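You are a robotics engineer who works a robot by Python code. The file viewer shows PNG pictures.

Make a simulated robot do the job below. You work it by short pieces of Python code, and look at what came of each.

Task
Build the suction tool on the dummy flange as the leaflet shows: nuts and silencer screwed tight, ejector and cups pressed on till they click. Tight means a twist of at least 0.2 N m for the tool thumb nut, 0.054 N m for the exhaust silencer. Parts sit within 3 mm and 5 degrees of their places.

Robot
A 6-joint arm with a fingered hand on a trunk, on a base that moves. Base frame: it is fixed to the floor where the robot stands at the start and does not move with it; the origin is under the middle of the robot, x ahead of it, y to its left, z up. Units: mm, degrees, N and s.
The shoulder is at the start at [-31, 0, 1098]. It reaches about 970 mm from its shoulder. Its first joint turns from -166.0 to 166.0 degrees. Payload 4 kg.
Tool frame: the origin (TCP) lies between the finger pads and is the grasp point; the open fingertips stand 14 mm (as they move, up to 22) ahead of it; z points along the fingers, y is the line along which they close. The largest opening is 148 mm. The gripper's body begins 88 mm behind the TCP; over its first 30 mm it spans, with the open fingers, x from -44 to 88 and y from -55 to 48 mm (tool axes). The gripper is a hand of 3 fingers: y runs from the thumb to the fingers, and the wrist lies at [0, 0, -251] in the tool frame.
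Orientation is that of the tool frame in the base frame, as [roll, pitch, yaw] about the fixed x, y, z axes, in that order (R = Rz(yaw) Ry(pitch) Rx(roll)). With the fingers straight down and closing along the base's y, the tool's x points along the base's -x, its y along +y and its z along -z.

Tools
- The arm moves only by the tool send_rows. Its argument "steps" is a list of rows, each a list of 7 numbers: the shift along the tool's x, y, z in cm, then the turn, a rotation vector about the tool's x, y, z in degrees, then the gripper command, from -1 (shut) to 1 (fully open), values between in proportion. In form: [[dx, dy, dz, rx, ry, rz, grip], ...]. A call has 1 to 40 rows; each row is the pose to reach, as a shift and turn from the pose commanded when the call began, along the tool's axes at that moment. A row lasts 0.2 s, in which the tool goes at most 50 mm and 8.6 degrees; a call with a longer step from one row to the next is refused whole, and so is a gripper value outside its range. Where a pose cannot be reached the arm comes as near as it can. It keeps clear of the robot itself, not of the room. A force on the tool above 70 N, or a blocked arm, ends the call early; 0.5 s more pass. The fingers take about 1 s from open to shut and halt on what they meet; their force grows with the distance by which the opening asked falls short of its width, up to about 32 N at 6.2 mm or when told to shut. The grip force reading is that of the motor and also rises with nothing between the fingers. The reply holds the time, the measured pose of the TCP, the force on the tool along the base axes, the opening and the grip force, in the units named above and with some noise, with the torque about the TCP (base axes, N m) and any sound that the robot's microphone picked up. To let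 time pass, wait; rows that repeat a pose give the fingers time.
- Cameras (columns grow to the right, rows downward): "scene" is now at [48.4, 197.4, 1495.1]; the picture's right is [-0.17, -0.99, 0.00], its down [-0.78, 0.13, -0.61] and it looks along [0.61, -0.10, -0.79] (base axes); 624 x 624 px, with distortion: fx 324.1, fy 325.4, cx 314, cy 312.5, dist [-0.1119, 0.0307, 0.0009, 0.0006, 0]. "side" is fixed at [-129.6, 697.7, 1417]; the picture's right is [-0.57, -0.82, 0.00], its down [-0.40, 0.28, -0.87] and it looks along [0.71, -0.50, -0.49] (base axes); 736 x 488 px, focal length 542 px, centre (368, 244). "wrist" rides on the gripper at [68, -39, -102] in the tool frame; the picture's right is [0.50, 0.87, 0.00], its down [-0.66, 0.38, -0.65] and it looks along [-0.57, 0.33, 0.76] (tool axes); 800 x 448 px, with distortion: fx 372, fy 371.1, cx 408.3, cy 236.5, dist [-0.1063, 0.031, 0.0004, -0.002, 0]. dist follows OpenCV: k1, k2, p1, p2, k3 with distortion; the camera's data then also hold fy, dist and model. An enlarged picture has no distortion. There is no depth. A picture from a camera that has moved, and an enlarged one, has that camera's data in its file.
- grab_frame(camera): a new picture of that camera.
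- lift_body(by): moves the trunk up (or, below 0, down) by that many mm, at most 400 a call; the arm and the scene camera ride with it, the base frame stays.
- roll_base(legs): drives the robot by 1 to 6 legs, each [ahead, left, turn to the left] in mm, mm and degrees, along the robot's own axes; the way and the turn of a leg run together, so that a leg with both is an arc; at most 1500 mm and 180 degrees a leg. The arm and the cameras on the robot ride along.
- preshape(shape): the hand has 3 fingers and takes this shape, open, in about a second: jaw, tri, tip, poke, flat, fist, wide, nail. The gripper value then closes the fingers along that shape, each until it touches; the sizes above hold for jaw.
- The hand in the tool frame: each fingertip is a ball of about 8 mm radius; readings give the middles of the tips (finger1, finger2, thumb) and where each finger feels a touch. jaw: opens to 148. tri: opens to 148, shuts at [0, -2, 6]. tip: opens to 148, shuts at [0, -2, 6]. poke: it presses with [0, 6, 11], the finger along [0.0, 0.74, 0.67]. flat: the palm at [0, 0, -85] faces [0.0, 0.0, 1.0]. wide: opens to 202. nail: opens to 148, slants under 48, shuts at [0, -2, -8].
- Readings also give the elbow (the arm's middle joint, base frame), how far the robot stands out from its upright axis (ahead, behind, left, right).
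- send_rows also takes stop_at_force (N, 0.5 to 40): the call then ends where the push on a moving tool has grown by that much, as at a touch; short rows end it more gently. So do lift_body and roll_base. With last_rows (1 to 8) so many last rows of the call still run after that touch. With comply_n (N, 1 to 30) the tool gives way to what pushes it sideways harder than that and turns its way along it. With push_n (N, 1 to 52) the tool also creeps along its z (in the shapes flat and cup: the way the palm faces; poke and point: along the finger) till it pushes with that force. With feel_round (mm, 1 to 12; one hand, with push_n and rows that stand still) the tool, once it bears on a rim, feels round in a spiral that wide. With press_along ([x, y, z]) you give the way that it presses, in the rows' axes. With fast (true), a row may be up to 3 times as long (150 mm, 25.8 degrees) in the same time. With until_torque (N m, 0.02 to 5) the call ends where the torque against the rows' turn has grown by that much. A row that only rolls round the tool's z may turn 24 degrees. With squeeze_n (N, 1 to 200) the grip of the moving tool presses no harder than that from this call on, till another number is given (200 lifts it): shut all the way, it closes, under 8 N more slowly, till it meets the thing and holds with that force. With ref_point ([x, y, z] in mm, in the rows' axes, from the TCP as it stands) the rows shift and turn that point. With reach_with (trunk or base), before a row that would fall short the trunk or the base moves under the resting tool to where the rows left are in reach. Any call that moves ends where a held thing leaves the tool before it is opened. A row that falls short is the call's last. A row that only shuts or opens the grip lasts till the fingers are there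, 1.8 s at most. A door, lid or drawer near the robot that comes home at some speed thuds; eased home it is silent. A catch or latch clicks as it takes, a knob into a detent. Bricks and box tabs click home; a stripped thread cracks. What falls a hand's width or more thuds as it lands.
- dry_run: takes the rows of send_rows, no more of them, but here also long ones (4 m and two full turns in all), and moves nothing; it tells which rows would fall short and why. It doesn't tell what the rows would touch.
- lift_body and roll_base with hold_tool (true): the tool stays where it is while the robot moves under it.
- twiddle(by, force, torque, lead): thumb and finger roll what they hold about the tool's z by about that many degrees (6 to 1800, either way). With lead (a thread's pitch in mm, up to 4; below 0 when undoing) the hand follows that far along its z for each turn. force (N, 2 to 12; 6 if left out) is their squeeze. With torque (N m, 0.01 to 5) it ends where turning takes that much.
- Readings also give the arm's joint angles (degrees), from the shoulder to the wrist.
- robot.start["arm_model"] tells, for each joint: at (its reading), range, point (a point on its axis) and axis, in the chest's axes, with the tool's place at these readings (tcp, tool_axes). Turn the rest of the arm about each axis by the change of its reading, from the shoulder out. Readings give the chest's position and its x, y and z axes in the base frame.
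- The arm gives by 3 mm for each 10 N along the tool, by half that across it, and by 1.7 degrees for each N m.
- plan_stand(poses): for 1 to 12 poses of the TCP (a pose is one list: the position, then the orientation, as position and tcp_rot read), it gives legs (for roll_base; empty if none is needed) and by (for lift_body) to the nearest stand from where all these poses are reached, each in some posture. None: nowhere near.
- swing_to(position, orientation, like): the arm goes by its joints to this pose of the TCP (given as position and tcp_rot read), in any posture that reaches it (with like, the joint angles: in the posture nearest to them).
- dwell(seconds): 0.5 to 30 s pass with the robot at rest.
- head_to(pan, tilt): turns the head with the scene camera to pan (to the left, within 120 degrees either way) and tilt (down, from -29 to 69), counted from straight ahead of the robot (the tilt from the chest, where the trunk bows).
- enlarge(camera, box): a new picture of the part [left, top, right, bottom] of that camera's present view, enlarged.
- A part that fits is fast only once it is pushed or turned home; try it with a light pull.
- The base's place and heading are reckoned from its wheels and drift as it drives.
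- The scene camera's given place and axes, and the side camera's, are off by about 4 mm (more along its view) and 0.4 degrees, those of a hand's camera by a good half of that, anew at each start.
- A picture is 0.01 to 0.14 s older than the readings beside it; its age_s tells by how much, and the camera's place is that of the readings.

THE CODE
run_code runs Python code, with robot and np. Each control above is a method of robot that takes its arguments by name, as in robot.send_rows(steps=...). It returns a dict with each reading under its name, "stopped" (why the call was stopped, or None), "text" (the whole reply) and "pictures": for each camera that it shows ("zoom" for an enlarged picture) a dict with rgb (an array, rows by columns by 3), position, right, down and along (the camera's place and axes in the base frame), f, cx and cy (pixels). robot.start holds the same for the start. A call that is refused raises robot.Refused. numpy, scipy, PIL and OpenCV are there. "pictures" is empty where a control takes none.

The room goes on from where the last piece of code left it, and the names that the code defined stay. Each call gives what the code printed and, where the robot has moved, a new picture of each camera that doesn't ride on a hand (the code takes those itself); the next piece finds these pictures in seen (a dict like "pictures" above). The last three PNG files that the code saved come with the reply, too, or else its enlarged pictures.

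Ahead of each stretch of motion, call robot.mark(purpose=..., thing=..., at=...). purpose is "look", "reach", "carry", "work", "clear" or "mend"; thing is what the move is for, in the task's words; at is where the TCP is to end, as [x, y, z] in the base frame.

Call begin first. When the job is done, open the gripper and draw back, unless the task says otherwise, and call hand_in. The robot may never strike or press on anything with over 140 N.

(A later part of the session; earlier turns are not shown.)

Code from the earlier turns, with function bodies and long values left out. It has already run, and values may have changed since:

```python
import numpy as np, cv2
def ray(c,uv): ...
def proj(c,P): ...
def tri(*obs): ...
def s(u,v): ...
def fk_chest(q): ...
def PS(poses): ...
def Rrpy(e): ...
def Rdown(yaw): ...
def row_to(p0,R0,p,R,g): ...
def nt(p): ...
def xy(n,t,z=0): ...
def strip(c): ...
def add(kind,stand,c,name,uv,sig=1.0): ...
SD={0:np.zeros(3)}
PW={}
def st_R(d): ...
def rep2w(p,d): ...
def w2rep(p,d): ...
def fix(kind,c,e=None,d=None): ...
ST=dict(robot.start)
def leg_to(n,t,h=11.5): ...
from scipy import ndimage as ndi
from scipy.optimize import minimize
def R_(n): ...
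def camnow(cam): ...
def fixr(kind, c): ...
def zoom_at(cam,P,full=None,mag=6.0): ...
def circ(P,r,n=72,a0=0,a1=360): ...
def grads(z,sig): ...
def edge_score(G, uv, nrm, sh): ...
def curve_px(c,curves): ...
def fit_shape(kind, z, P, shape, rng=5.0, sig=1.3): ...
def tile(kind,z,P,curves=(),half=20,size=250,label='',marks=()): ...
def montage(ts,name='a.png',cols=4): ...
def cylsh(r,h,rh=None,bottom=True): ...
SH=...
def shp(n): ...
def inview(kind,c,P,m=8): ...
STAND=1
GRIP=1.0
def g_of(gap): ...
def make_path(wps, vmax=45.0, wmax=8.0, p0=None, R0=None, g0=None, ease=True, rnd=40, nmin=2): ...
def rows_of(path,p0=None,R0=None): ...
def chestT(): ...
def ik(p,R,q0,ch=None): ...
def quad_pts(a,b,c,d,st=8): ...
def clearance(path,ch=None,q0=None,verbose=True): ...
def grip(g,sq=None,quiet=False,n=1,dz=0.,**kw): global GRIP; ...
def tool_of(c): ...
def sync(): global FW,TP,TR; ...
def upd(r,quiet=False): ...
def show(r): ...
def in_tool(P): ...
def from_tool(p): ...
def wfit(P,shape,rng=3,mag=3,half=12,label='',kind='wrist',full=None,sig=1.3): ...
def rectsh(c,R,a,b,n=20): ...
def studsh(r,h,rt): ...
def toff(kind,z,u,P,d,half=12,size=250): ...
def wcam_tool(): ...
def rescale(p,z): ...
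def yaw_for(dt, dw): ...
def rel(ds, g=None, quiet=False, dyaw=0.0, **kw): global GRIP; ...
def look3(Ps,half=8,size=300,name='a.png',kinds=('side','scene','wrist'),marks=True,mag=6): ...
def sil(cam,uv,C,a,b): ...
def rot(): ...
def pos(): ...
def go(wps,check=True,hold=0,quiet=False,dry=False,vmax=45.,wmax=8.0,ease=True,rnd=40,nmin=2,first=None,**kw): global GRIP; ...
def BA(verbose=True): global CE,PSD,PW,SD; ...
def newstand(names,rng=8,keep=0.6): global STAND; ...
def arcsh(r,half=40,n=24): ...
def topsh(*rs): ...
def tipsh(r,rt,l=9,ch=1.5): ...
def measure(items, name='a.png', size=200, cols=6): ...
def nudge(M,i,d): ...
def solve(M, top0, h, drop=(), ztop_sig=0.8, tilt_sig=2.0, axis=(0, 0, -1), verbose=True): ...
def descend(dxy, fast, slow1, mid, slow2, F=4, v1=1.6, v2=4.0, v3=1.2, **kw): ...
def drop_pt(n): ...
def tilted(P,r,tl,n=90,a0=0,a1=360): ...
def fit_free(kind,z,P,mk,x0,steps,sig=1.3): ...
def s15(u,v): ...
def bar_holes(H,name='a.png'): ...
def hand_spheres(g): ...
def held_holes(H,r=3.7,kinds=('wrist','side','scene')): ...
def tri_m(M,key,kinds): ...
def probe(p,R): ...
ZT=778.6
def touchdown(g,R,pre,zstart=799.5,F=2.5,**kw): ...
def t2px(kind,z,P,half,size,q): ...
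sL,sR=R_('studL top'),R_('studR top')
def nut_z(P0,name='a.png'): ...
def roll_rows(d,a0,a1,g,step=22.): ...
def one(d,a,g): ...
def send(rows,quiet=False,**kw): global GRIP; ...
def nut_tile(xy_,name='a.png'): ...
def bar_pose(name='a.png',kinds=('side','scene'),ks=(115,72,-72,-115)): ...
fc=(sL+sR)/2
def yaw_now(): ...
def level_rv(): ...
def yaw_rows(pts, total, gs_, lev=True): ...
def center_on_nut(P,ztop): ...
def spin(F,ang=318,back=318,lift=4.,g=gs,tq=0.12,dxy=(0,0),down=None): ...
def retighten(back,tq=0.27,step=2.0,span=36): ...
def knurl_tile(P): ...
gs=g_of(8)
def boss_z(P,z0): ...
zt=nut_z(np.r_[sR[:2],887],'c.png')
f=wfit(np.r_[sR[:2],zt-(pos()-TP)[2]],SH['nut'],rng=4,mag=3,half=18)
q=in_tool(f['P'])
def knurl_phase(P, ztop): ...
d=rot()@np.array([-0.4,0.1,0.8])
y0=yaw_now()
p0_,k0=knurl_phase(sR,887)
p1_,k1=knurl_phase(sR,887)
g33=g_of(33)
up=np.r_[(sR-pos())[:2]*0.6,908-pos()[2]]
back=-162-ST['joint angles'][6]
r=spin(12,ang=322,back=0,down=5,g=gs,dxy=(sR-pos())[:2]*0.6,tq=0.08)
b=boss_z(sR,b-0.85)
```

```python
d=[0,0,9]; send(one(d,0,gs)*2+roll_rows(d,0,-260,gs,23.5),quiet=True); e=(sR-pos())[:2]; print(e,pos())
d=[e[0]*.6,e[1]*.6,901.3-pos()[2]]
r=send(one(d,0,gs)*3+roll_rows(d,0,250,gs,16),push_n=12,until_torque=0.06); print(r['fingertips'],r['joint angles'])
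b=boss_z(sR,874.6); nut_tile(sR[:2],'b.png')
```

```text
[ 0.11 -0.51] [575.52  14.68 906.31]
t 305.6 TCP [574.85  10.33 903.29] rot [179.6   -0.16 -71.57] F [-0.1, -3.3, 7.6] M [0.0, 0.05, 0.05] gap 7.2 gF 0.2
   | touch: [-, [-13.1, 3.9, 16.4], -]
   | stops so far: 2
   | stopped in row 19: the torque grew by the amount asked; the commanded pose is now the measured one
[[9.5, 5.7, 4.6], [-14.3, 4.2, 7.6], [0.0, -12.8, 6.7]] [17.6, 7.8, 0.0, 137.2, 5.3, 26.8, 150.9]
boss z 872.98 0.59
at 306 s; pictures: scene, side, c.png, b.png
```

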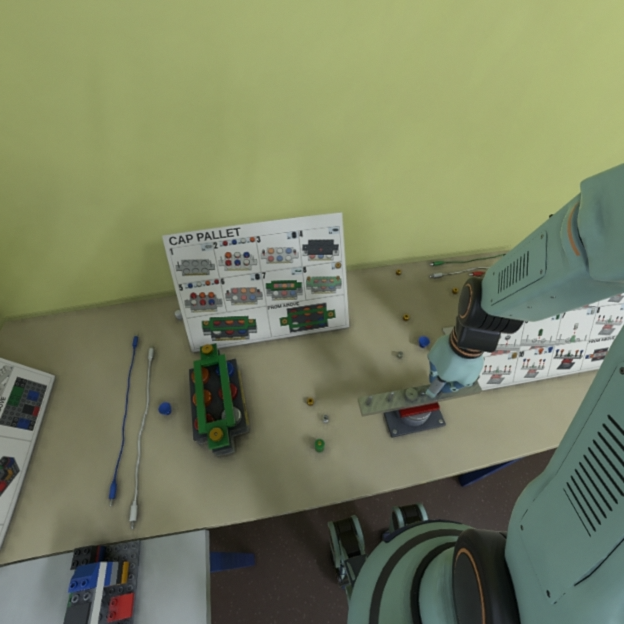

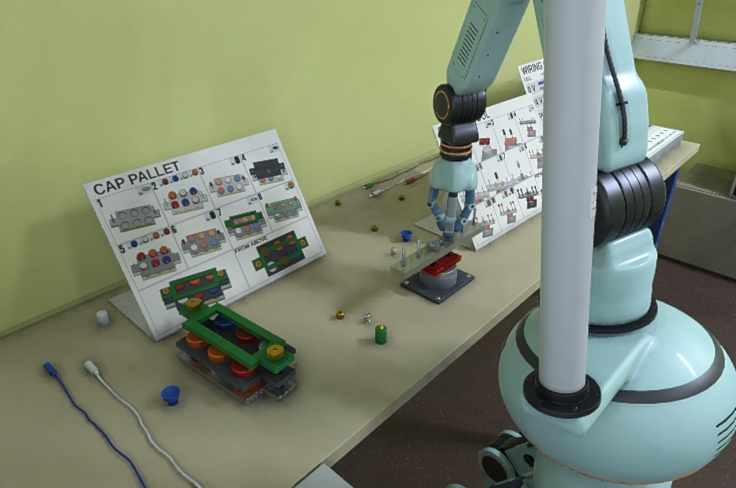

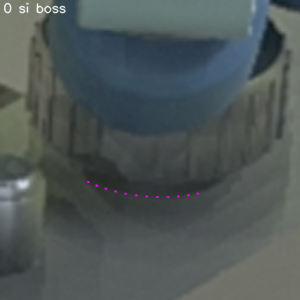

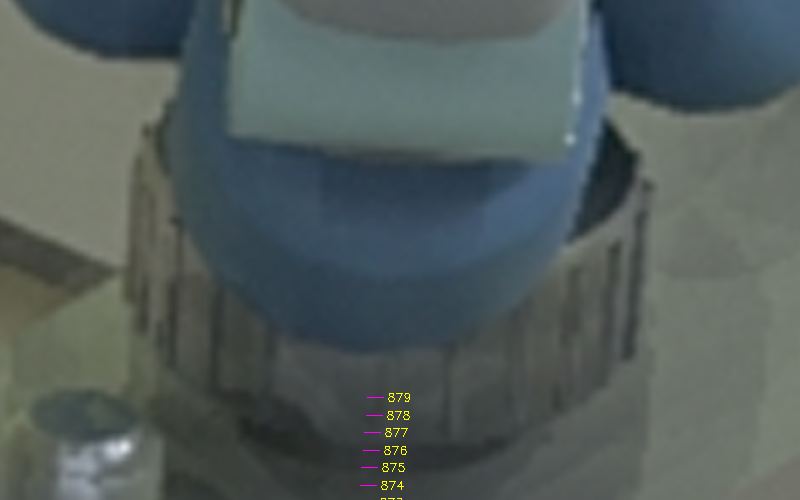

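```python
p=pos()
r=go([(p+[0,0,8],None,g_of(24)),(np.r_[sR[:2],908],Rdown(-66),g_of(35)),(np.r_[sR[:2],890.5],Rdown(-64.7))],rnd=4,vmax=10,quiet=True); print(r['fingertips'],pos(),r['joint angles'])
f=wfit(np.r_[sR[:2],886-(pos()-TP)[2]],SH['nut'],rng=4,mag=3,half=18); q=in_tool(f['P']); q2=rot().T@(sR-pos()); print('nut in tool',q,'by readings',q2)
d=rot()@np.r_[0.5*(q[0]+0.8+q2[0]),0.5*(q[1]+q2[1]),pos()[2]-889.5]
r=send(one(d,0,GRIP)+one(d,0,-1)*3,squeeze_n=30); print(r['fingertips']); y0=yaw_now()
p0_,k0=knurl_phase(sR,886)
r=send(roll_rows([0,0,0],0,16,-1,2.3)+one([0,0,0],16,-1),until_torque=0.3); print('turned',y0-yaw_now(),r['fingertips'])
p1_,k1=knurl_phase(sR,886); print('knurl turned (mod 15)',(p0_-p1_)%15); montage([k0,k1])
```

```text
rows 5 ik err 0.0 q end [ 17.  10.   0. 138.   6.  24. 143.] {}
[[21.8, 12.9, 5.9], [-21.7, 13.2, 5.9], [0.3, -26.6, 5.6]] [575.04  15.5  888.55] [16.8, 9.9, 0.0, 138.0, 5.7, 23.4, 144.7]
nut in tool [1.07 0.64 2.56] by readings [1.43 0.02 3.89]
t 308.5 TCP [576.91  16.42 890.58] rot [179.96  -0.29 -65.23] F [1.9, -0.4, 0.2] M [0.0, -0.01, -0.02] gap 18.4 gF 29.8
   | mean force: [1.11, 0.06, 0.85]
   | touch: [[11.0, 6.3, 4.8], [-11.5, 7.3, 5.9], [-0.1, -11.1, 4.6]]
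   | stops so far: 2
[[14.8, 9.3, 5.0], [-14.5, 8.6, 5.9], [0.2, -14.5, 4.9]]
t 310.2 TCP [576.81  16.43 887.6 ] rot [179.9   -0.14 -80.51] F [1.1, 2.5, -0.6] M [0.01, 0.0, 0.13] gap 18.8 gF 29.9
   | touch: [[11.9, 6.5, 5.4], [-9.9, 8.0, 6.1], [0.6, -11.4, 5.1]]
   | stops so far: 2
turned 15.340543329361921 [[15.6, 7.1, 5.1], [-14.6, 9.0, 4.7], [0.2, -14.5, 4.9]]
knurl turned (mod 15) 8.647915137015815
at 310 s; pictures: scene, side, a.png
```

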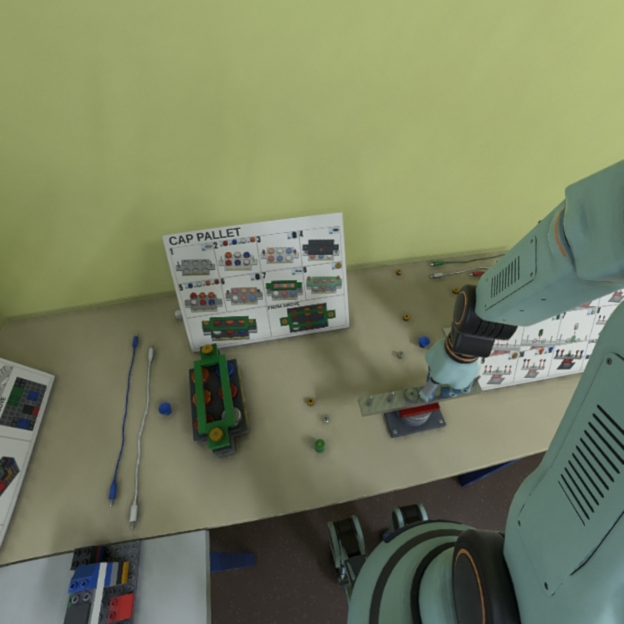

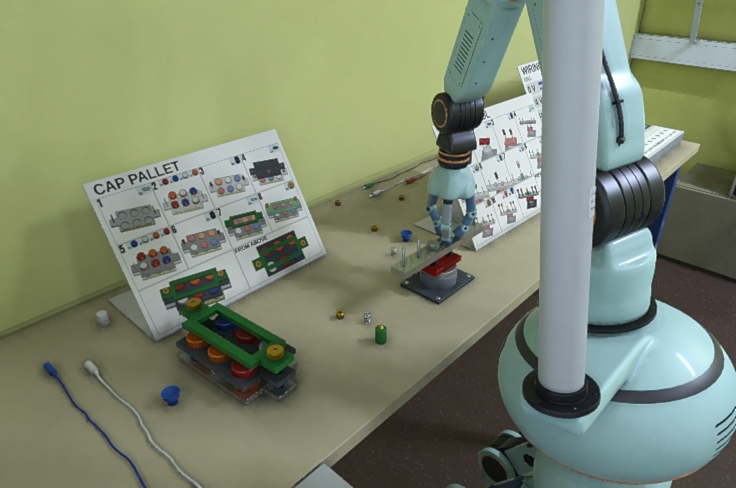

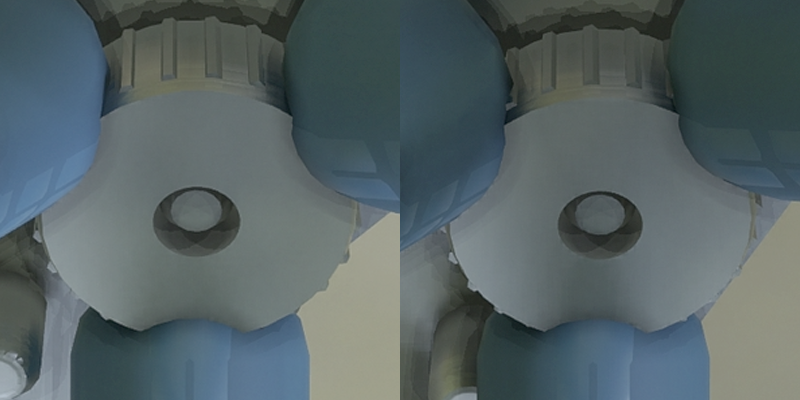

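```python
def stroke(P,yaw0,ang=18,tq=0.29):
    back=yaw0-yaw_now(); d=np.r_[(P-pos())[:2]*0.5,0]
    r=send(one([0,0,0],0,g_of(30))+roll_rows(d,0,-back,g_of(30),8)+one(d,-back,-1)*3,squeeze_n=30,quiet=True); y0=yaw_now(); m0=r['moment'][2]
    p0_,k0=knurl_phase(P,886)
    r=send(roll_rows([0,0,0],0,ang,-1,2.3)+one([0,0,0],ang,-1),until_torque=tq)
    p1_,k1=knurl_phase(P,886); print('hand turned',round(y0-yaw_now(),1),'knurl turned',round((p0_-p1_+2)%15-2,1),'M',m0,'->',r['moment'][2],'gF',r['finger_force']); return r,k0,k1
ks=[]
for i in range(3):
    r,k0,k1=stroke(sR,-64.0); ks+=[k0,k1]
    if r['stopped'] or r['moment'][2]>0.24: break
montage([cv2.resize(k,(300,300)) for k in ks],cols=6)
```

```text
t 316.0 TCP [575.2   14.78 888.75] rot [179.85   0.21 -82.09] F [-1.3, 2.7, 0.5] M [-0.01, -0.01, 0.14] gap 22.7 gF 29.8
   | touch: [[10.9, 5.0, 6.4], [-10.0, 6.9, 5.3], [0.2, -12.8, 3.6]]
   | stops so far: 2
hand turned 17.8 knurl turned 6.2 M 0.04 -> 0.14 gF 29.8
t 321.2 TCP [576.57  13.06 889.27] rot [-179.98    0.15  -82.12] F [2.5, -0.5, 0.7] M [0.03, 0.02, 0.1] gap 22.3 gF 29.5
   | touch: [[10.6, 4.5, 4.4], [-9.6, 8.8, 4.5], [-1.3, -11.4, 5.2]]
   | stops so far: 2
hand turned 17.7 knurl turned 3.9 M 0.02 -> 0.1 gF 29.5
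t 326.7 TCP [577.16  14.75 888.52] rot [-179.95    0.13  -81.79] F [3.2, 2.1, 0.6] M [0.0, 0.0, 0.19] gap 21.5 gF 29.3
   | touch: [[12.1, 5.0, 5.1], [-10.5, 7.7, 5.4], [0.4, -12.5, 5.2]]
   | stops so far: 2
hand turned 17.5 knurl turned 9.4 M -0.05 -> 0.19 gF 29.3
at 327 s; pictures: scene, side, a.png
```

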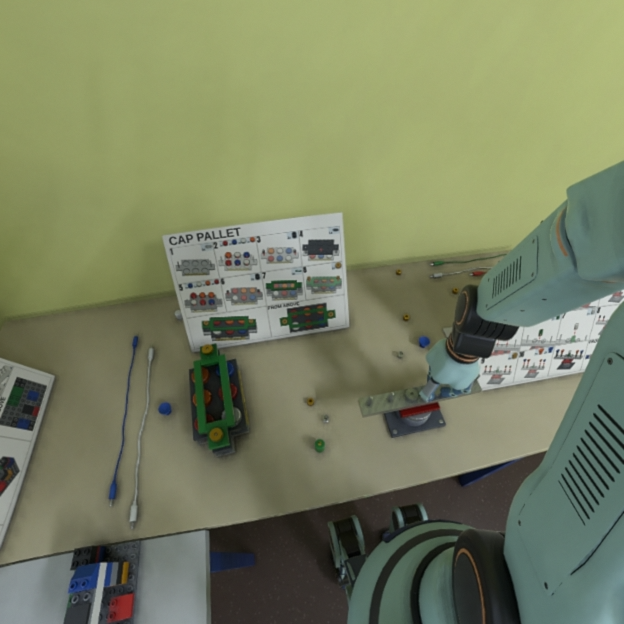

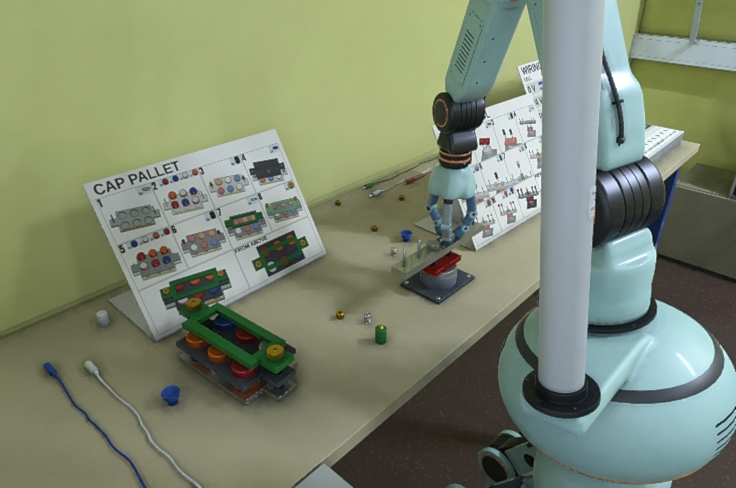

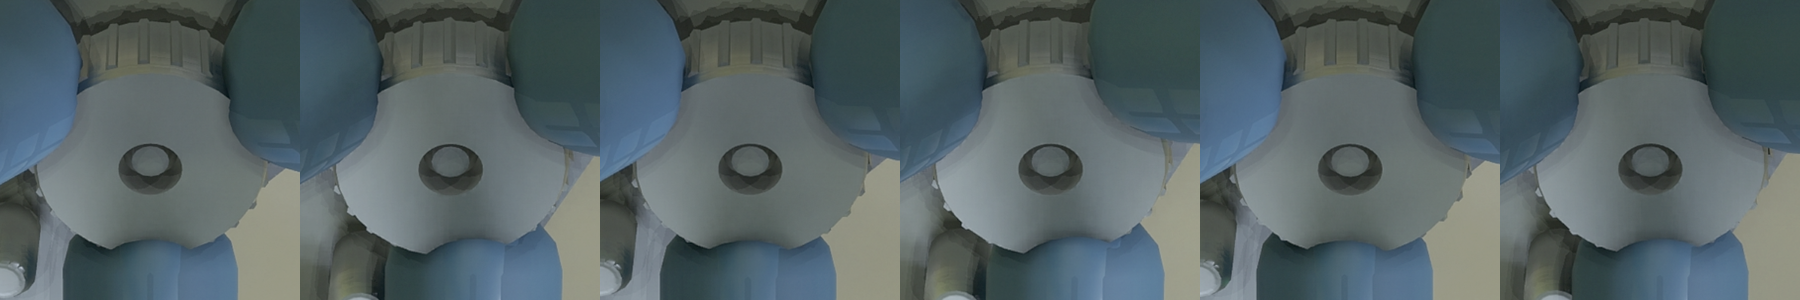

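```python
p0_,k0=knurl_phase(sR,886); y0=yaw_now()
r=send(roll_rows([0,0,0],0,6,-1,2)+one([0,0,0],6,-1),until_torque=0.14)
p1_,k1=knurl_phase(sR,886); print('hand turned',round(y0-yaw_now(),1),'knurl turned',round((p0_-p1_+2)%15-2,1),r['fingertips'],r['joint angles'])
look3([np.r_[(sR[:2]+fc[:2])/2,882]],half=28,size=450,marks=False,name='a.png')
```

```text
t 327.8 TCP [577.12  15.54 888.36] rot [179.97   0.2  -87.85] F [-0.2, -1.6, -0.3] M [0.01, 0.02, 0.21] gap 21.2 gF 30.1
   | touch: [[11.4, 5.9, 4.0], [-10.8, 5.9, 4.2], [-0.1, -12.0, 3.4]]
   | stops so far: 2
hand turned 6.0 knurl turned 7.9 [[12.3, 7.0, 4.7], [-14.1, 7.8, 4.2], [0.2, -14.0, 4.1]] [17.4, 10.0, 0.0, 137.7, 6.5, 23.9, 166.1]
at 328 s; pictures: scene, side, a.png
```

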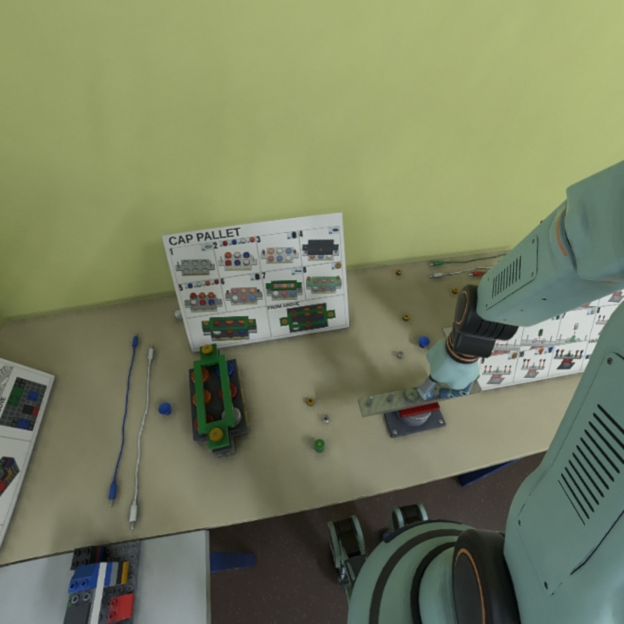

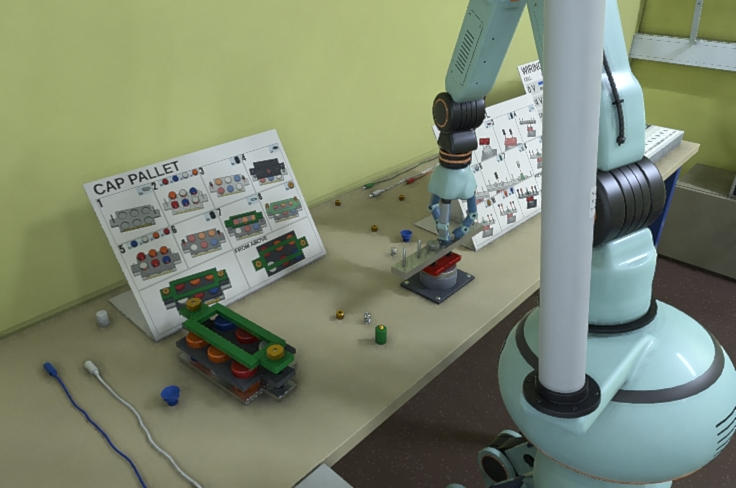

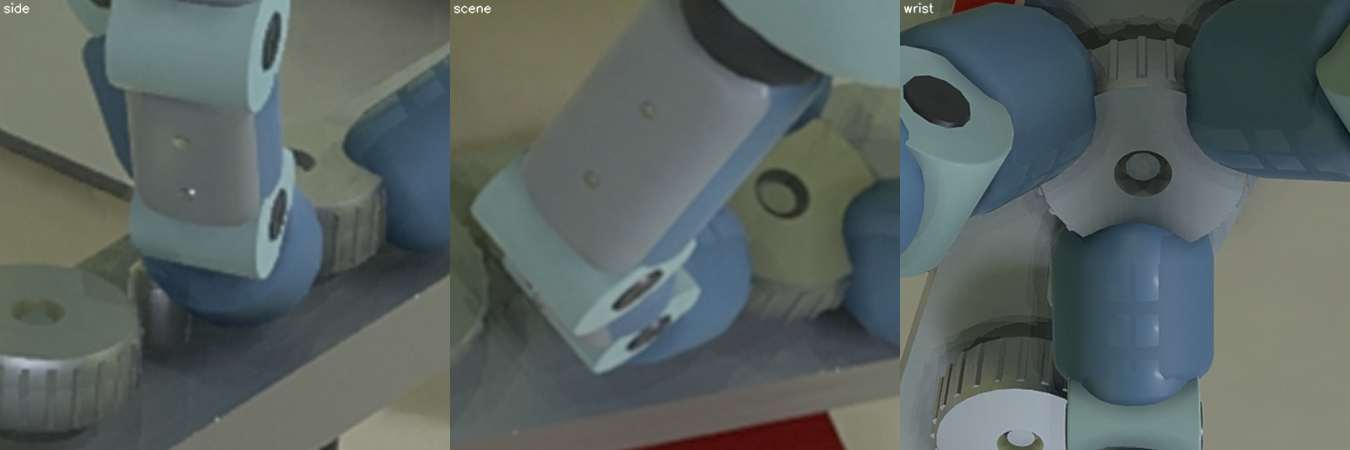

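```python
ks=[]
for i in range(3):
    r,k0,k1=stroke(sR,-64.0,ang=22,tq=0.33); ks+=[k0,k1]
    if r['stopped'] or r['moment'][2]>0.255: break
montage([cv2.resize(k,(300,300)) for k in ks],cols=6)
```

```text
t 333.4 TCP [575.98  14.05 889.22] rot [179.89   0.12 -86.21] F [-0.3, 0.8, 0.5] M [-0.01, -0.02, 0.15] gap 23.4 gF 30.0
   | touch: [[11.5, 4.3, 5.4], [-10.6, 8.0, 5.4], [0.2, -13.4, 3.9]]
   | stops so far: 2
hand turned 21.6 knurl turned 9.8 M 0.02 -> 0.15 gF 30.0
t 340.2 TCP [573.84  13.99 888.12] rot [-179.81    0.04  -85.6 ] F [-1.9, 0.0, -0.4] M [-0.04, 0.03, 0.2] gap 26.1 gF 30.3
   | touch: [[11.3, 5.0, 3.8], [-10.5, 7.2, 3.6], [0.2, -12.7, 4.3]]
   | stops so far: 2
hand turned 21.4 knurl turned 1.6 M -0.02 -> 0.2 gF 30.3
t 344.7 TCP [575.8   13.74 889.91] rot [-179.86    0.34  -86.03] F [-1.4, -1.2, 0.7] M [0.0, 0.0, 0.24] gap 26.3 gF 30.2
   | touch: [[11.6, 3.5, 3.7], [-8.4, 9.2, 4.9], [0.4, -11.9, 2.9]]
   | stops so far: 2
hand turned 21.4 knurl turned 3.7 M -0.04 -> 0.24 gF 30.2
at 345 s; pictures: scene, side, a.png
```

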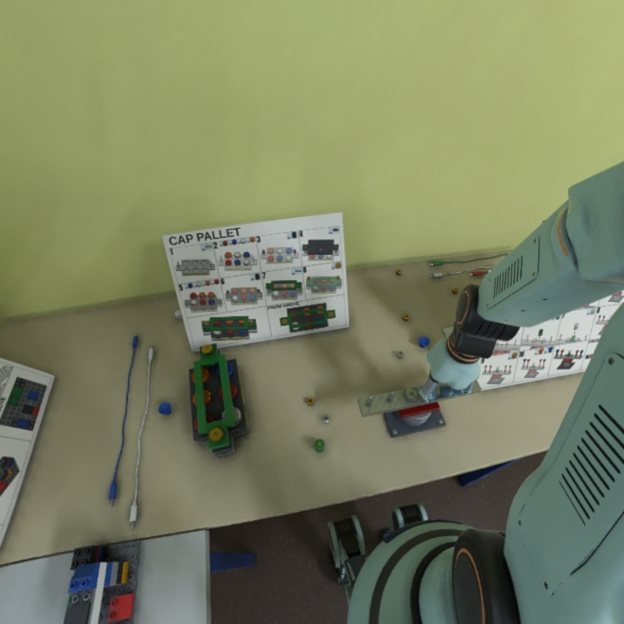

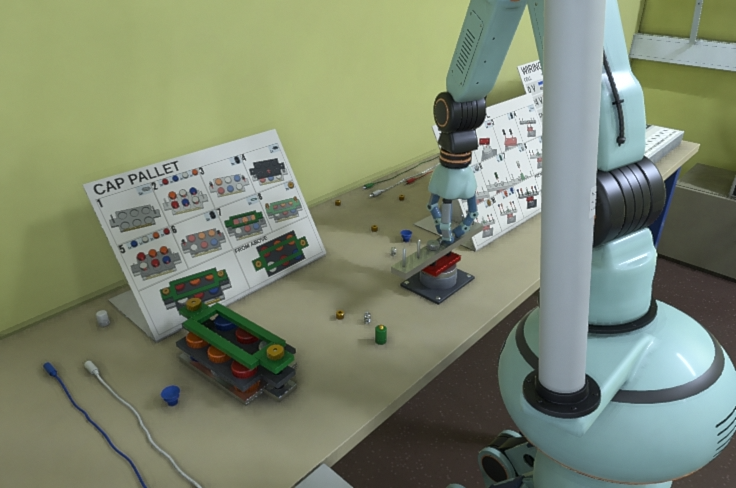

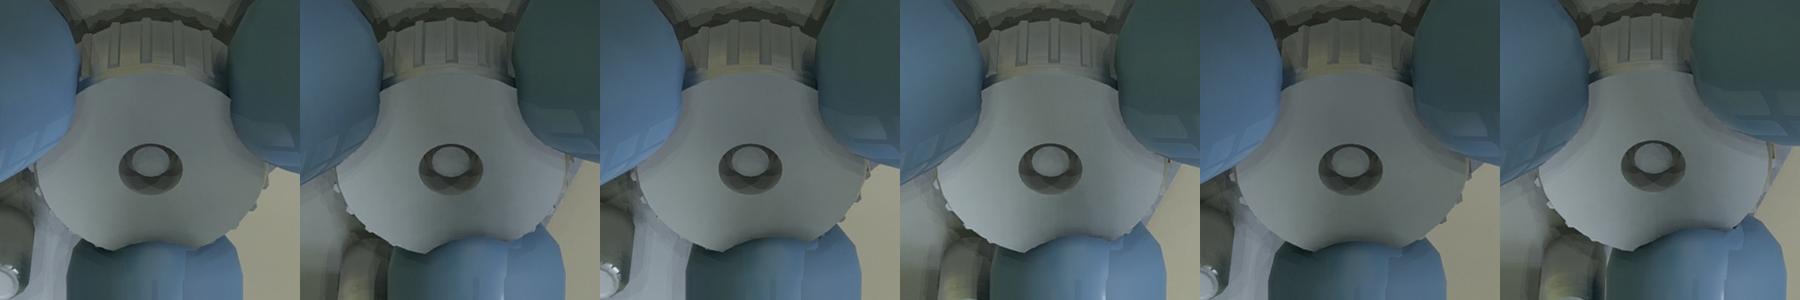

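```python
p0_,k0=knurl_phase(sR,886); y0=yaw_now(); print(ST['joint angles'])
r=send(roll_rows([0,0,0],0,5,-1,2.5)+one([0,0,0],5,-1))
p1_,k1=knurl_phase(sR,886); print('hand turned',round(y0-yaw_now(),1),'knurl turned',round((p0_-p1_+2)%15-2,1),r['fingertips'],r['joint angles'])
look3([np.r_[(sR[:2]+fc[:2])/2,882]],half=28,size=450,marks=False,name='a.png')
```

```text
[17.6, 9.9, 0.0, 137.8, 7.1, 23.8, 163.5]
t 345.4 TCP [575.73  13.46 889.87] rot [-179.77    0.27  -91.02] F [-2.4, 0.1, 0.2] M [0.01, 0.01, 0.26] gap 26.3 gF 29.8
   | touch: [[10.9, 3.0, 4.4], [-9.8, 8.1, 3.7], [0.2, -11.7, 3.4]]
   | stops so far: 2
hand turned 4.9 knurl turned 3.2 [[15.0, 4.9, 4.2], [-12.2, 12.5, 3.9], [-0.1, -15.9, 2.9]] [17.7, 9.9, 0.0, 137.9, 7.1, 23.7, 168.5]
at 345 s; pictures: scene, side, a.png
```

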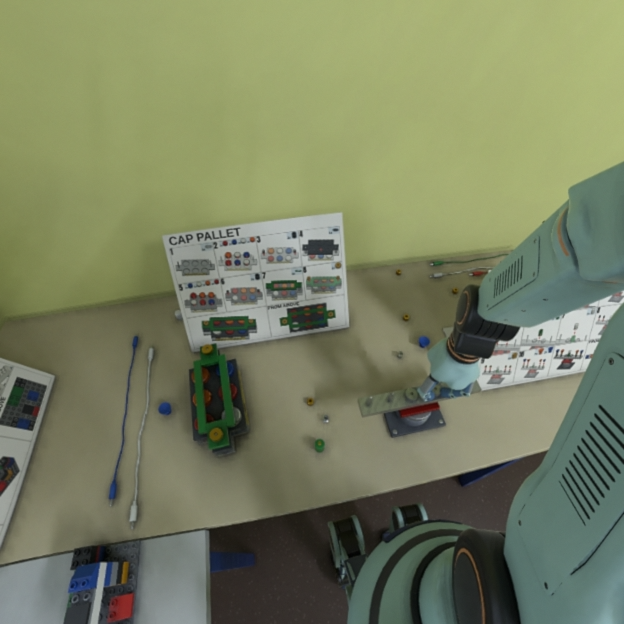

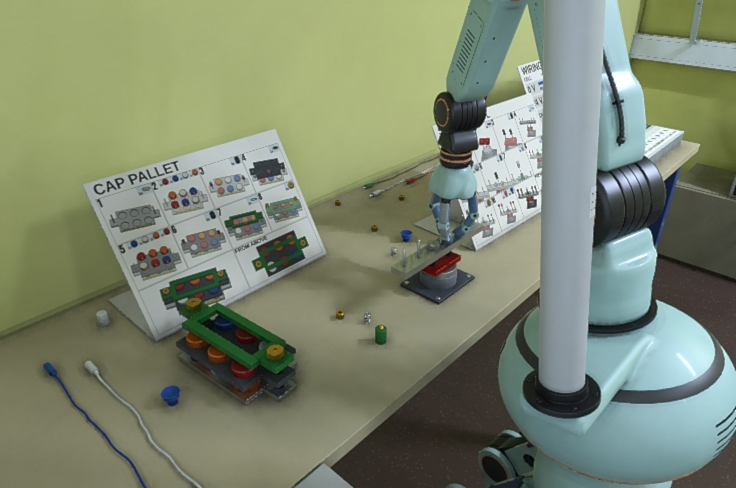

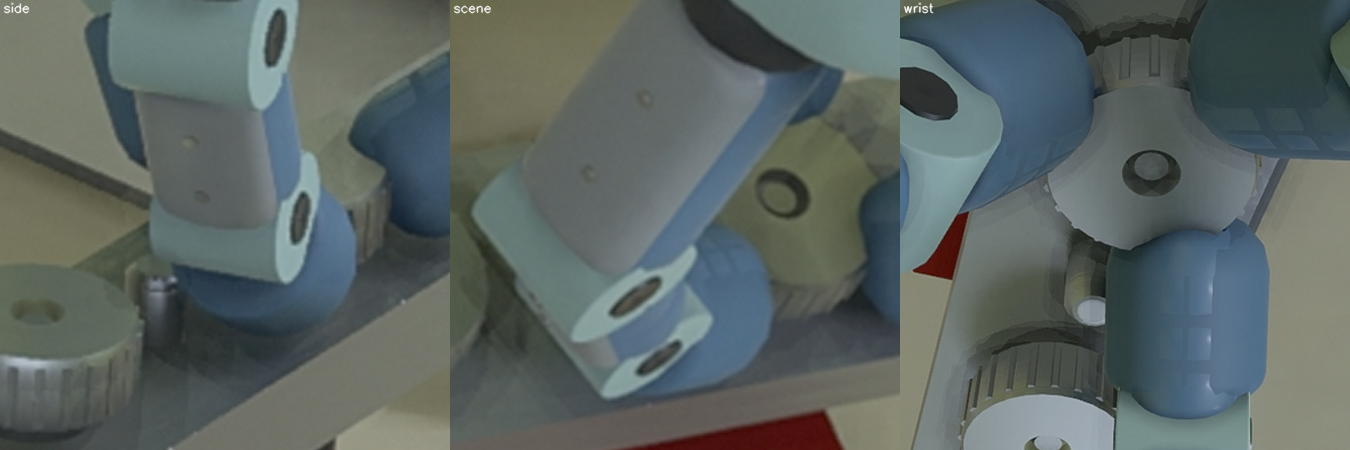

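```python
fs=camnow('scene');fd=camnow('side'); ts=[]; CY={}
def fit_cyl(P,r,h,views,rng=3):
    # joint fit of an upright cylinder standing on the table: x, y, top z, radius
    cs=[fixr(k,z) for k,z in views]; x=np.r_[P,r]
    for sg in(2.5,1.3):
        Gs=[grads(z,sg) for k,z in views]
        def sc(x):
            return -sum(edge_score(G,*curve_px(c,cylsh(x[3],x[2]-ZT)(x[:3],c)),np.zeros((1,2)))[0] for G,c in zip(Gs,cs))
        x=minimize(sc,x,method='Nelder-Mead',options=dict(initial_simplex=np.r_[[x],x+np.diag([.8,.8,.8,.4])],xatol=.02,fatol=1e-5)).x
    return x
for n,P,r_ in(('ejector',np.r_[R_('ejector tip')[:2],808.6],10.),('silencer',R_('silencer'),9.)):
    V=[('scene',zoom_at('scene',P,fs)),('side',zoom_at('side',P,fd))]; x=fit_cyl(P,r_,30,V); CY[n]=x; print(n,x,nt(x[:3]))
    for k,z in V: ts.append(tile(k,z,x[:3]-[0,0,10],cylsh(x[3],x[2]-ZT)(x[:3],fixr(k,z))+([circ(R_('ejector tip'),2,20)] if n=='ejector' else []),half=28,size=400))
montage(ts)
```

```text
ejector [483.54 249.31 807.61  10.34] [523.53 147.9  807.61]
silencer [821.69 649.38 802.43   9.31] [934.66 472.53 802.43]
at 345 s; pictures: a.png
```

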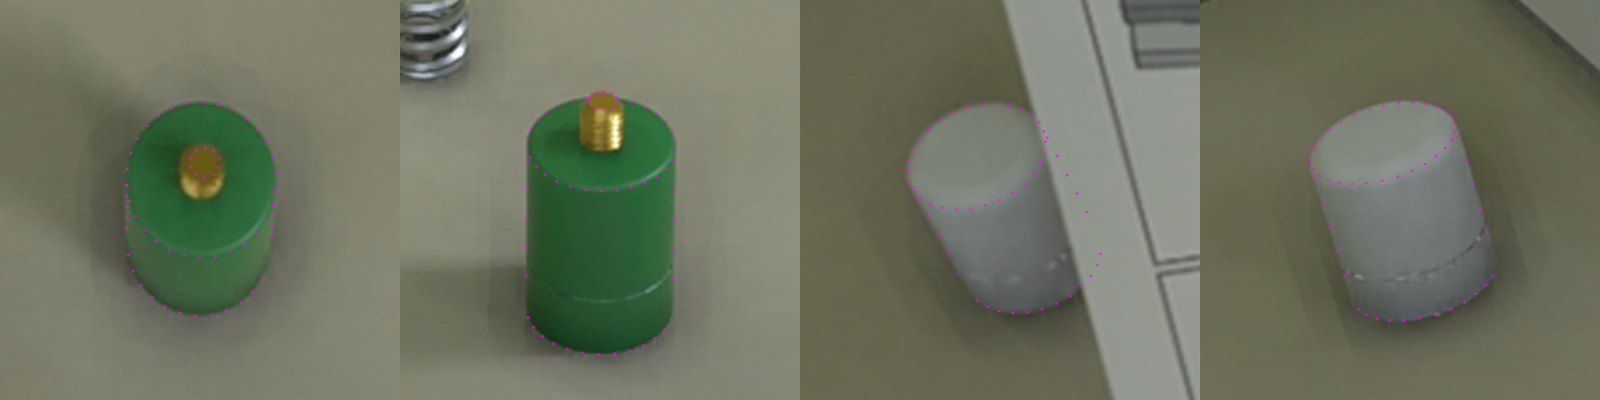

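```python
P=CY['ejector'][:3].copy(); P[2]=808.; g=np.r_[P[:2],809.8]; p=pos(); y=yaw_now()
PW['silencer']=rep2w(CY['silencer'][:3],SD[STAND])
robot.mark(purpose='reach',thing='ejector',at=[float(v) for v in g])
r=go([(p+[0,0,55],Rdown(y)),(np.r_[P[:2],935]+[0,-25,0],Rdown(-25),g_of(42)),(g+[0,0,55],Rdown(-15)),(g,)],first=g_of(33),rnd=25); print(g,pos(),r['fingertips'],r['joint angles'])
f=wfit(P-[0,0,(pos()-TP)[2]],topsh(10.0),rng=5,mag=3,half=25); q=in_tool(f['P']); q2=rot().T@(P-pos()); print(q,f['sc'],q2)
montage([f['tile']]); M=bar_pose('b.png',kinds=('side',),ks=(116,72,-72,-116))
```

```text
rows 14 ik err 1.4 q end [-29.  24.   0. 141. -27.   9. 172.] {}
every row is in reach
t 349.9 TCP [486.14 250.34 808.49] rot [179.47   0.35 -15.5 ] F [0.5, 0.3, 0.5] M [-0.01, -0.04, 0.01] gap 42.1 gF 0.0
   | stops so far: 2
[483.54 249.31 809.8 ] [486.27 249.92 807.79] [[25.7, 13.7, 5.3], [-25.0, 13.6, 5.4], [0.4, -29.2, 6.4]] [-29.2, 24.2, 0.0, 140.1, -27.8, 9.5, 173.3]
[-3.23  1.11 -0.18] 0.7250308589742405 [-2.47  1.32 -0.19]
side 116 along -0.20 across(+wall) 0.34 0.78
side 72 along 0.63 across(+wall) -0.11 0.85
side -72 along 0.75 across(+wall) 0.46 0.81
side -116 along 0.04 across(+wall) 1.02 1.27
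at 350 s; pictures: scene, side, a.png, b.png
```

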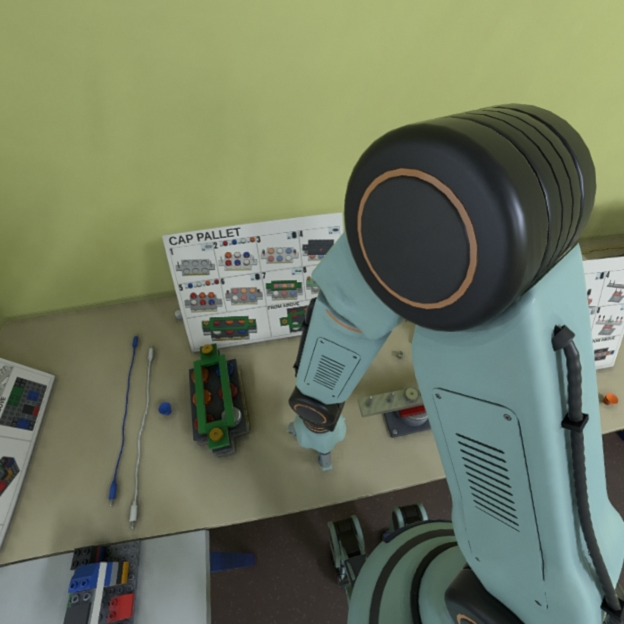

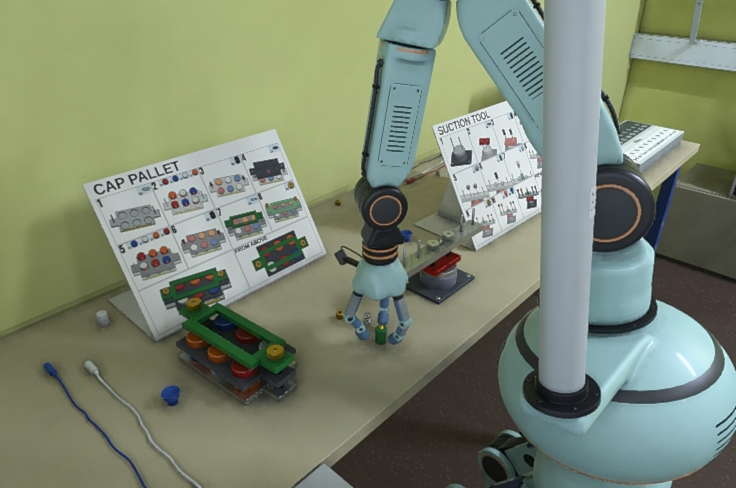

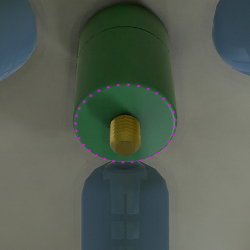

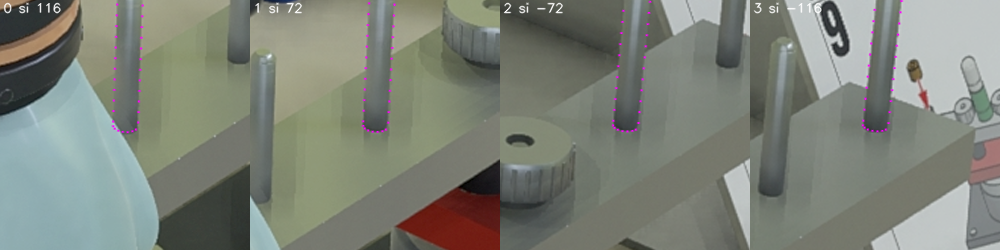

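```python
tg=pos()+rot()@np.array([-2.3,1.1,0]); tg[2]=809.8
r=go([(tg,Rdown(-10))],nmin=1,ease=False,quiet=True,check=False)
r=grip(-1,sq=12); print(r['fingertips'],pos())
f=wfit(np.r_[TP[:2],808-(pos()-TP)[2]],topsh(10.0),rng=4,mag=3,half=25); HELD=in_tool(f['P']); print(HELD)
stub0=np.r_[fc[:2],882.5]
M=measure([('side','stub',stub0,tipsh(4,2.7,8,1.3),2.5,12),('scene','stub',stub0,tipsh(4,2.7,8,1.3),2.5,12)],size=400)
for m in M: print(m['Q']-stub0,m['sc'])
print(tri_m(M,'stub',('side','scene')),stub0)
```

```text
t 352.1 TCP [482.79 249.66 809.23] rot [179.89  -0.12 -10.23] F [0.5, -0.4, 0.2] M [-0.03, -0.02, -0.02] gap 17.0 gF 8.6
   | mean force: [-0.15, -0.01, 0.23]
   | touch: [[9.6, 5.2, 6.5], [-8.0, 4.3, 5.6], [0.5, -10.7, 6.0]]
   | stops so far: 2
[[14.1, 8.0, 5.4], [-11.8, 6.8, 5.8], [-0.4, -16.4, 6.0]] [483.19 249.53 809.32]
[-0.13 -0.97  1.32]
[-0.54  1.18  0.  ] 0.796854095735493
[-3.53  3.82 -0.  ] 0.36227331801764034
(array([565.13,  44.6 , 885.68]), [0.15, 0.15]) [570.    39.58 882.5 ]
at 352 s; pictures: scene, side, a.png
```

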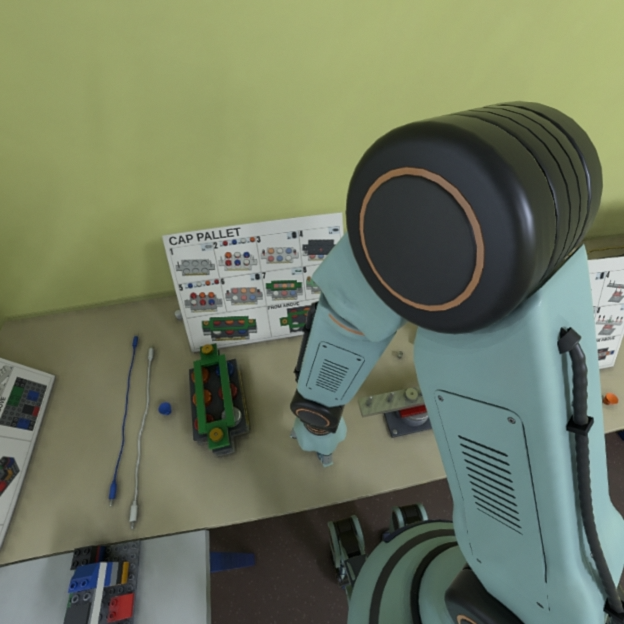

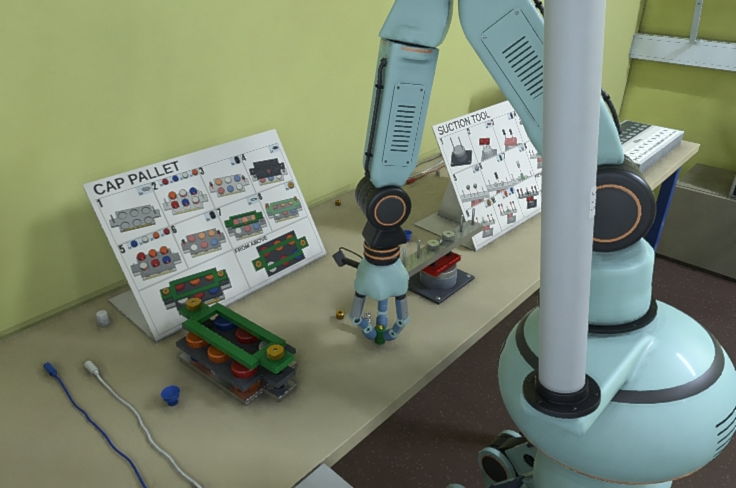

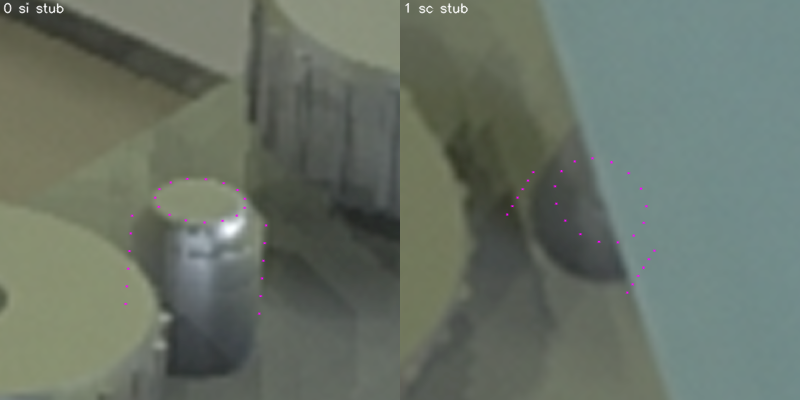

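```python
stub=np.r_[fc[:2]+[0.4,0.35],882.]; PW['stub']=rep2w(stub,SD[STAND]); Rg=Rdown(-12); tg=np.r_[stub[:2],882+20+30.7]-Rg@(HELD*[1,1,0])
robot.mark(purpose='carry',thing='ejector',at=[float(stub[0]),float(stub[1]),903.])
p=pos()
r=go([(np.r_[p[:2],950],Rdown(-6)),(np.r_[tg[:2],962],Rg),(tg,)],rnd=35,hold=1); print(tg,pos(),r['fingertips'])
look3([from_tool([0,0,28])],half=45,size=450,marks=False,name='b.png')
T0=from_tool(HELD); B0=T0-[0,0,29.3]; EJ=topsh(10.0)
M=measure([('wrist','top',T0,EJ,3,14),('wrist','bot',B0,arcsh(10.3,35),2.5,14),('wrist','stub',stub,tipsh(4,2.7,8,1.3),2.5,9),('wrist','nutL',np.r_[sL[:2],886],SH['nut'],3,15),('wrist','nutR',np.r_[sR[:2],886],SH['nut'],3,15),
  ('side','top',T0,EJ,3,14),('side','bot',B0,arcsh(10.3,75,36),2.5,14),('scene','top',T0,EJ,3,14),('scene','bot',B0,arcsh(10.3,45),2.5,14),('scene','stub',stub,tipsh(4,2.7,8,1.3),2,9)],cols=5)
T,B,x=solve(M,T0,29.3); print('err',B-stub,T-stub)
```

```text
rows 12 ik err 0.0 q end [ 13.   2.   0. 137.   4.  32.  97.] {}
t 354.7 TCP [570.25  39.14 932.05] rot [-179.8    -0.02  -11.49] F [0.0, -0.6, -0.3] M [0.03, -0.02, -0.01] gap 18.3 gF 8.6
   | touch: [[10.1, 5.1, 5.3], [-8.1, 3.1, 6.2], [-1.0, -11.6, 5.3]]
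   | stops so far: 2
[570.32  38.96 932.7 ] [570.78  39.17 932.87] [[14.2, 9.1, 4.9], [-11.6, 6.7, 6.1], [0.1, -17.0, 5.5]]
shot [ 0.96 -0.33  0.09] top [572.54  40.13 932.45] +- [0.15 0.18 0.21] tilt [0.81 0.14] +- [0.49 0.48] bottom [572.95  40.2  903.15] 
 res [-0.7 -0.4 -0.4  0.4  4.4  2.9 -0.6 -0.1  0.4 -1.2 -0.1  1.7  0.  -0.5  2.4 -0.5  0.1 -0.2  1.9  0.5]
err [ 2.56  0.27 21.15] [ 2.14  0.2  50.45]
at 355 s; pictures: scene, side, b.png, a.png
```

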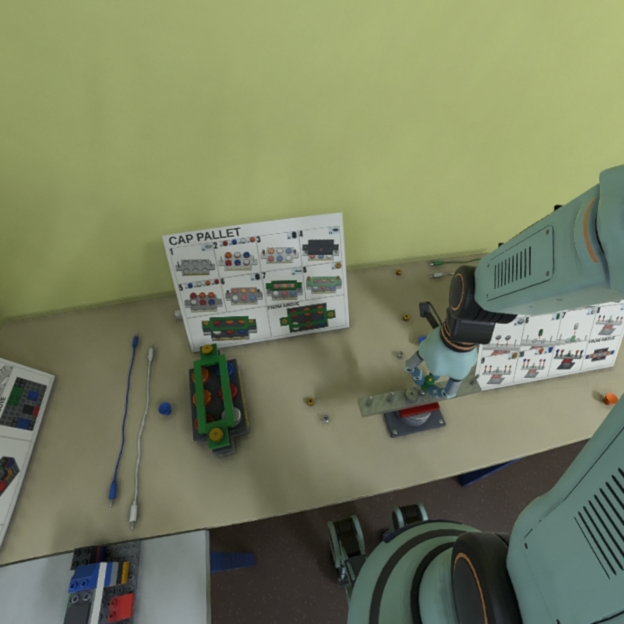

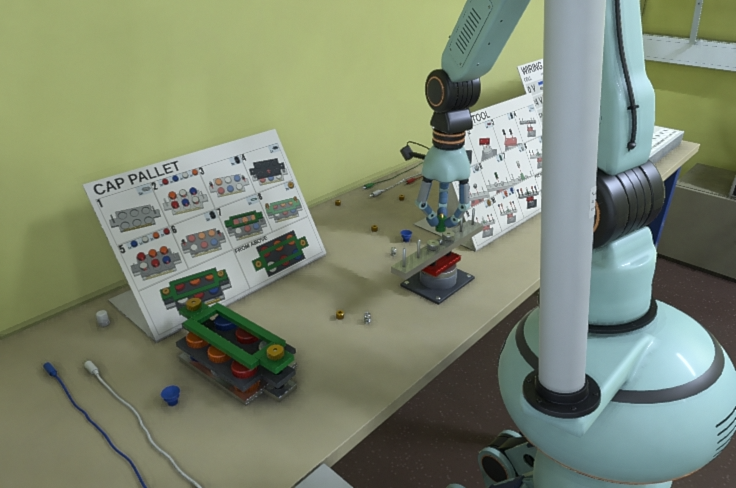

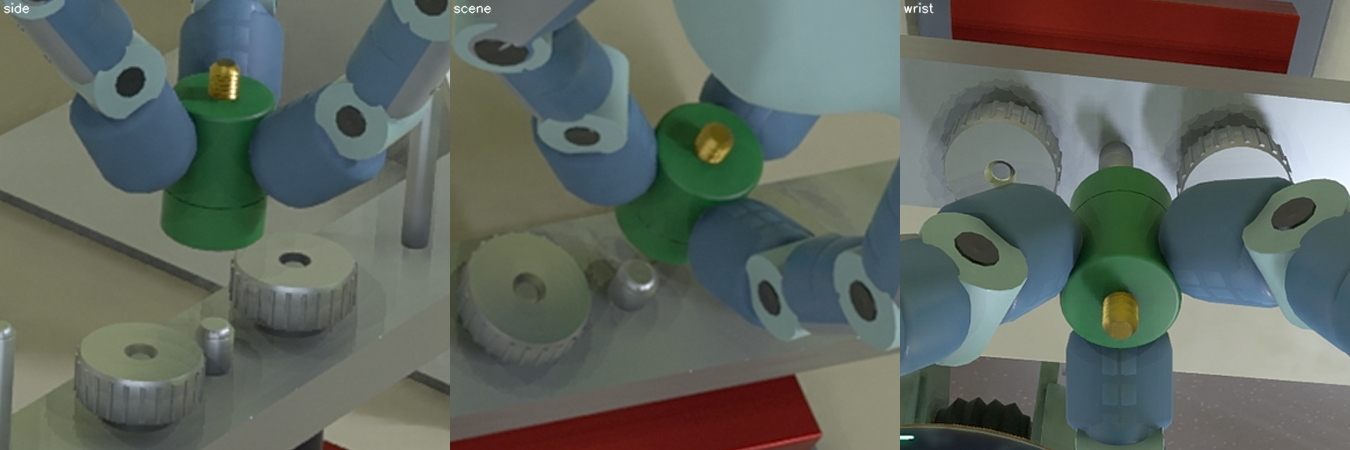

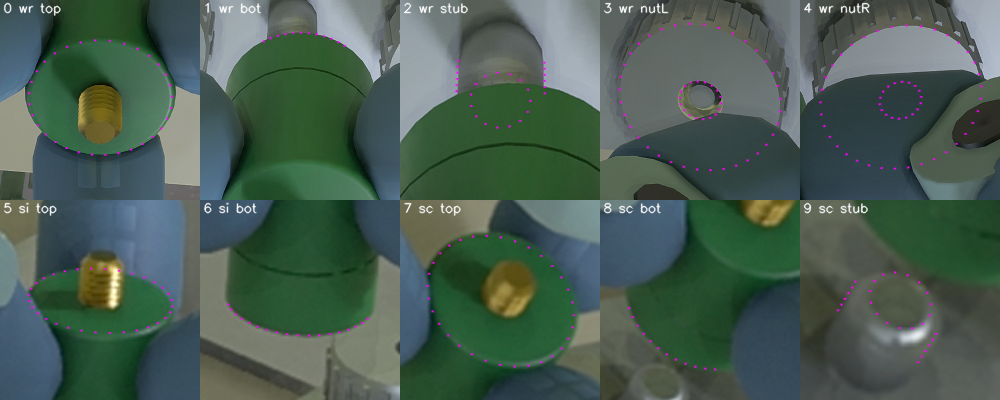

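```python
stub=stub+[0,0.4,0]; PW['stub']=rep2w(stub,SD[STAND]); e=(B*2+T)/3-stub
r=descend(-e[:2],18.5,32.5,0,0,F=4,v1=1.2); print(r['fingertips'])
def top_z(P,z0,sh,kind='side',name='c.png',rng=3):
    M=measure([(kind,'top',np.r_[P[:2],z0],sh,rng,20)],name,size=350); o,v=ray(fixr(kind,M[0]['z']),M[0]['u'])
    s_=((P[:2]-o[:2])@v[:2])/(v[:2]@v[:2]); Q=o+v*s_; print('top z',Q[2].round(2),'lateral',(Q-P)[:2],'sc',round(M[0]['sc'],2)); return Q[2]
top_z(stub,pos()[2]-0.5,EJ)
look3([np.r_[stub[:2],888]],half=35,size=450,marks=False,name='b.png')
```

```text
t 358.5 TCP [568.01  40.17 901.5 ] rot [-179.89   -0.02  -11.55] F [-0.3, 0.5, -1.4] M [-0.02, 0.02, 0.04] gap 18.5 gF 11.5
   | touch: [[9.5, 5.8, 5.2], [-8.1, 2.0, 6.1], [-0.1, -12.2, 4.9]]
   | heard: snap
   | stops so far: 2
   | stopped in row 16: the force on the tool changed by as much as was asked; the commanded pose now lies on the row's line, as far along as the tool got
went down 30.5 of 0
[[14.2, 9.1, 4.9], [-11.6, 6.7, 6.1], [0.1, -17.0, 5.5]]
top z 902.21 lateral [-0.27 -0.29] sc 0.83
at 358 s; pictures: scene, side, c.png, b.png
```

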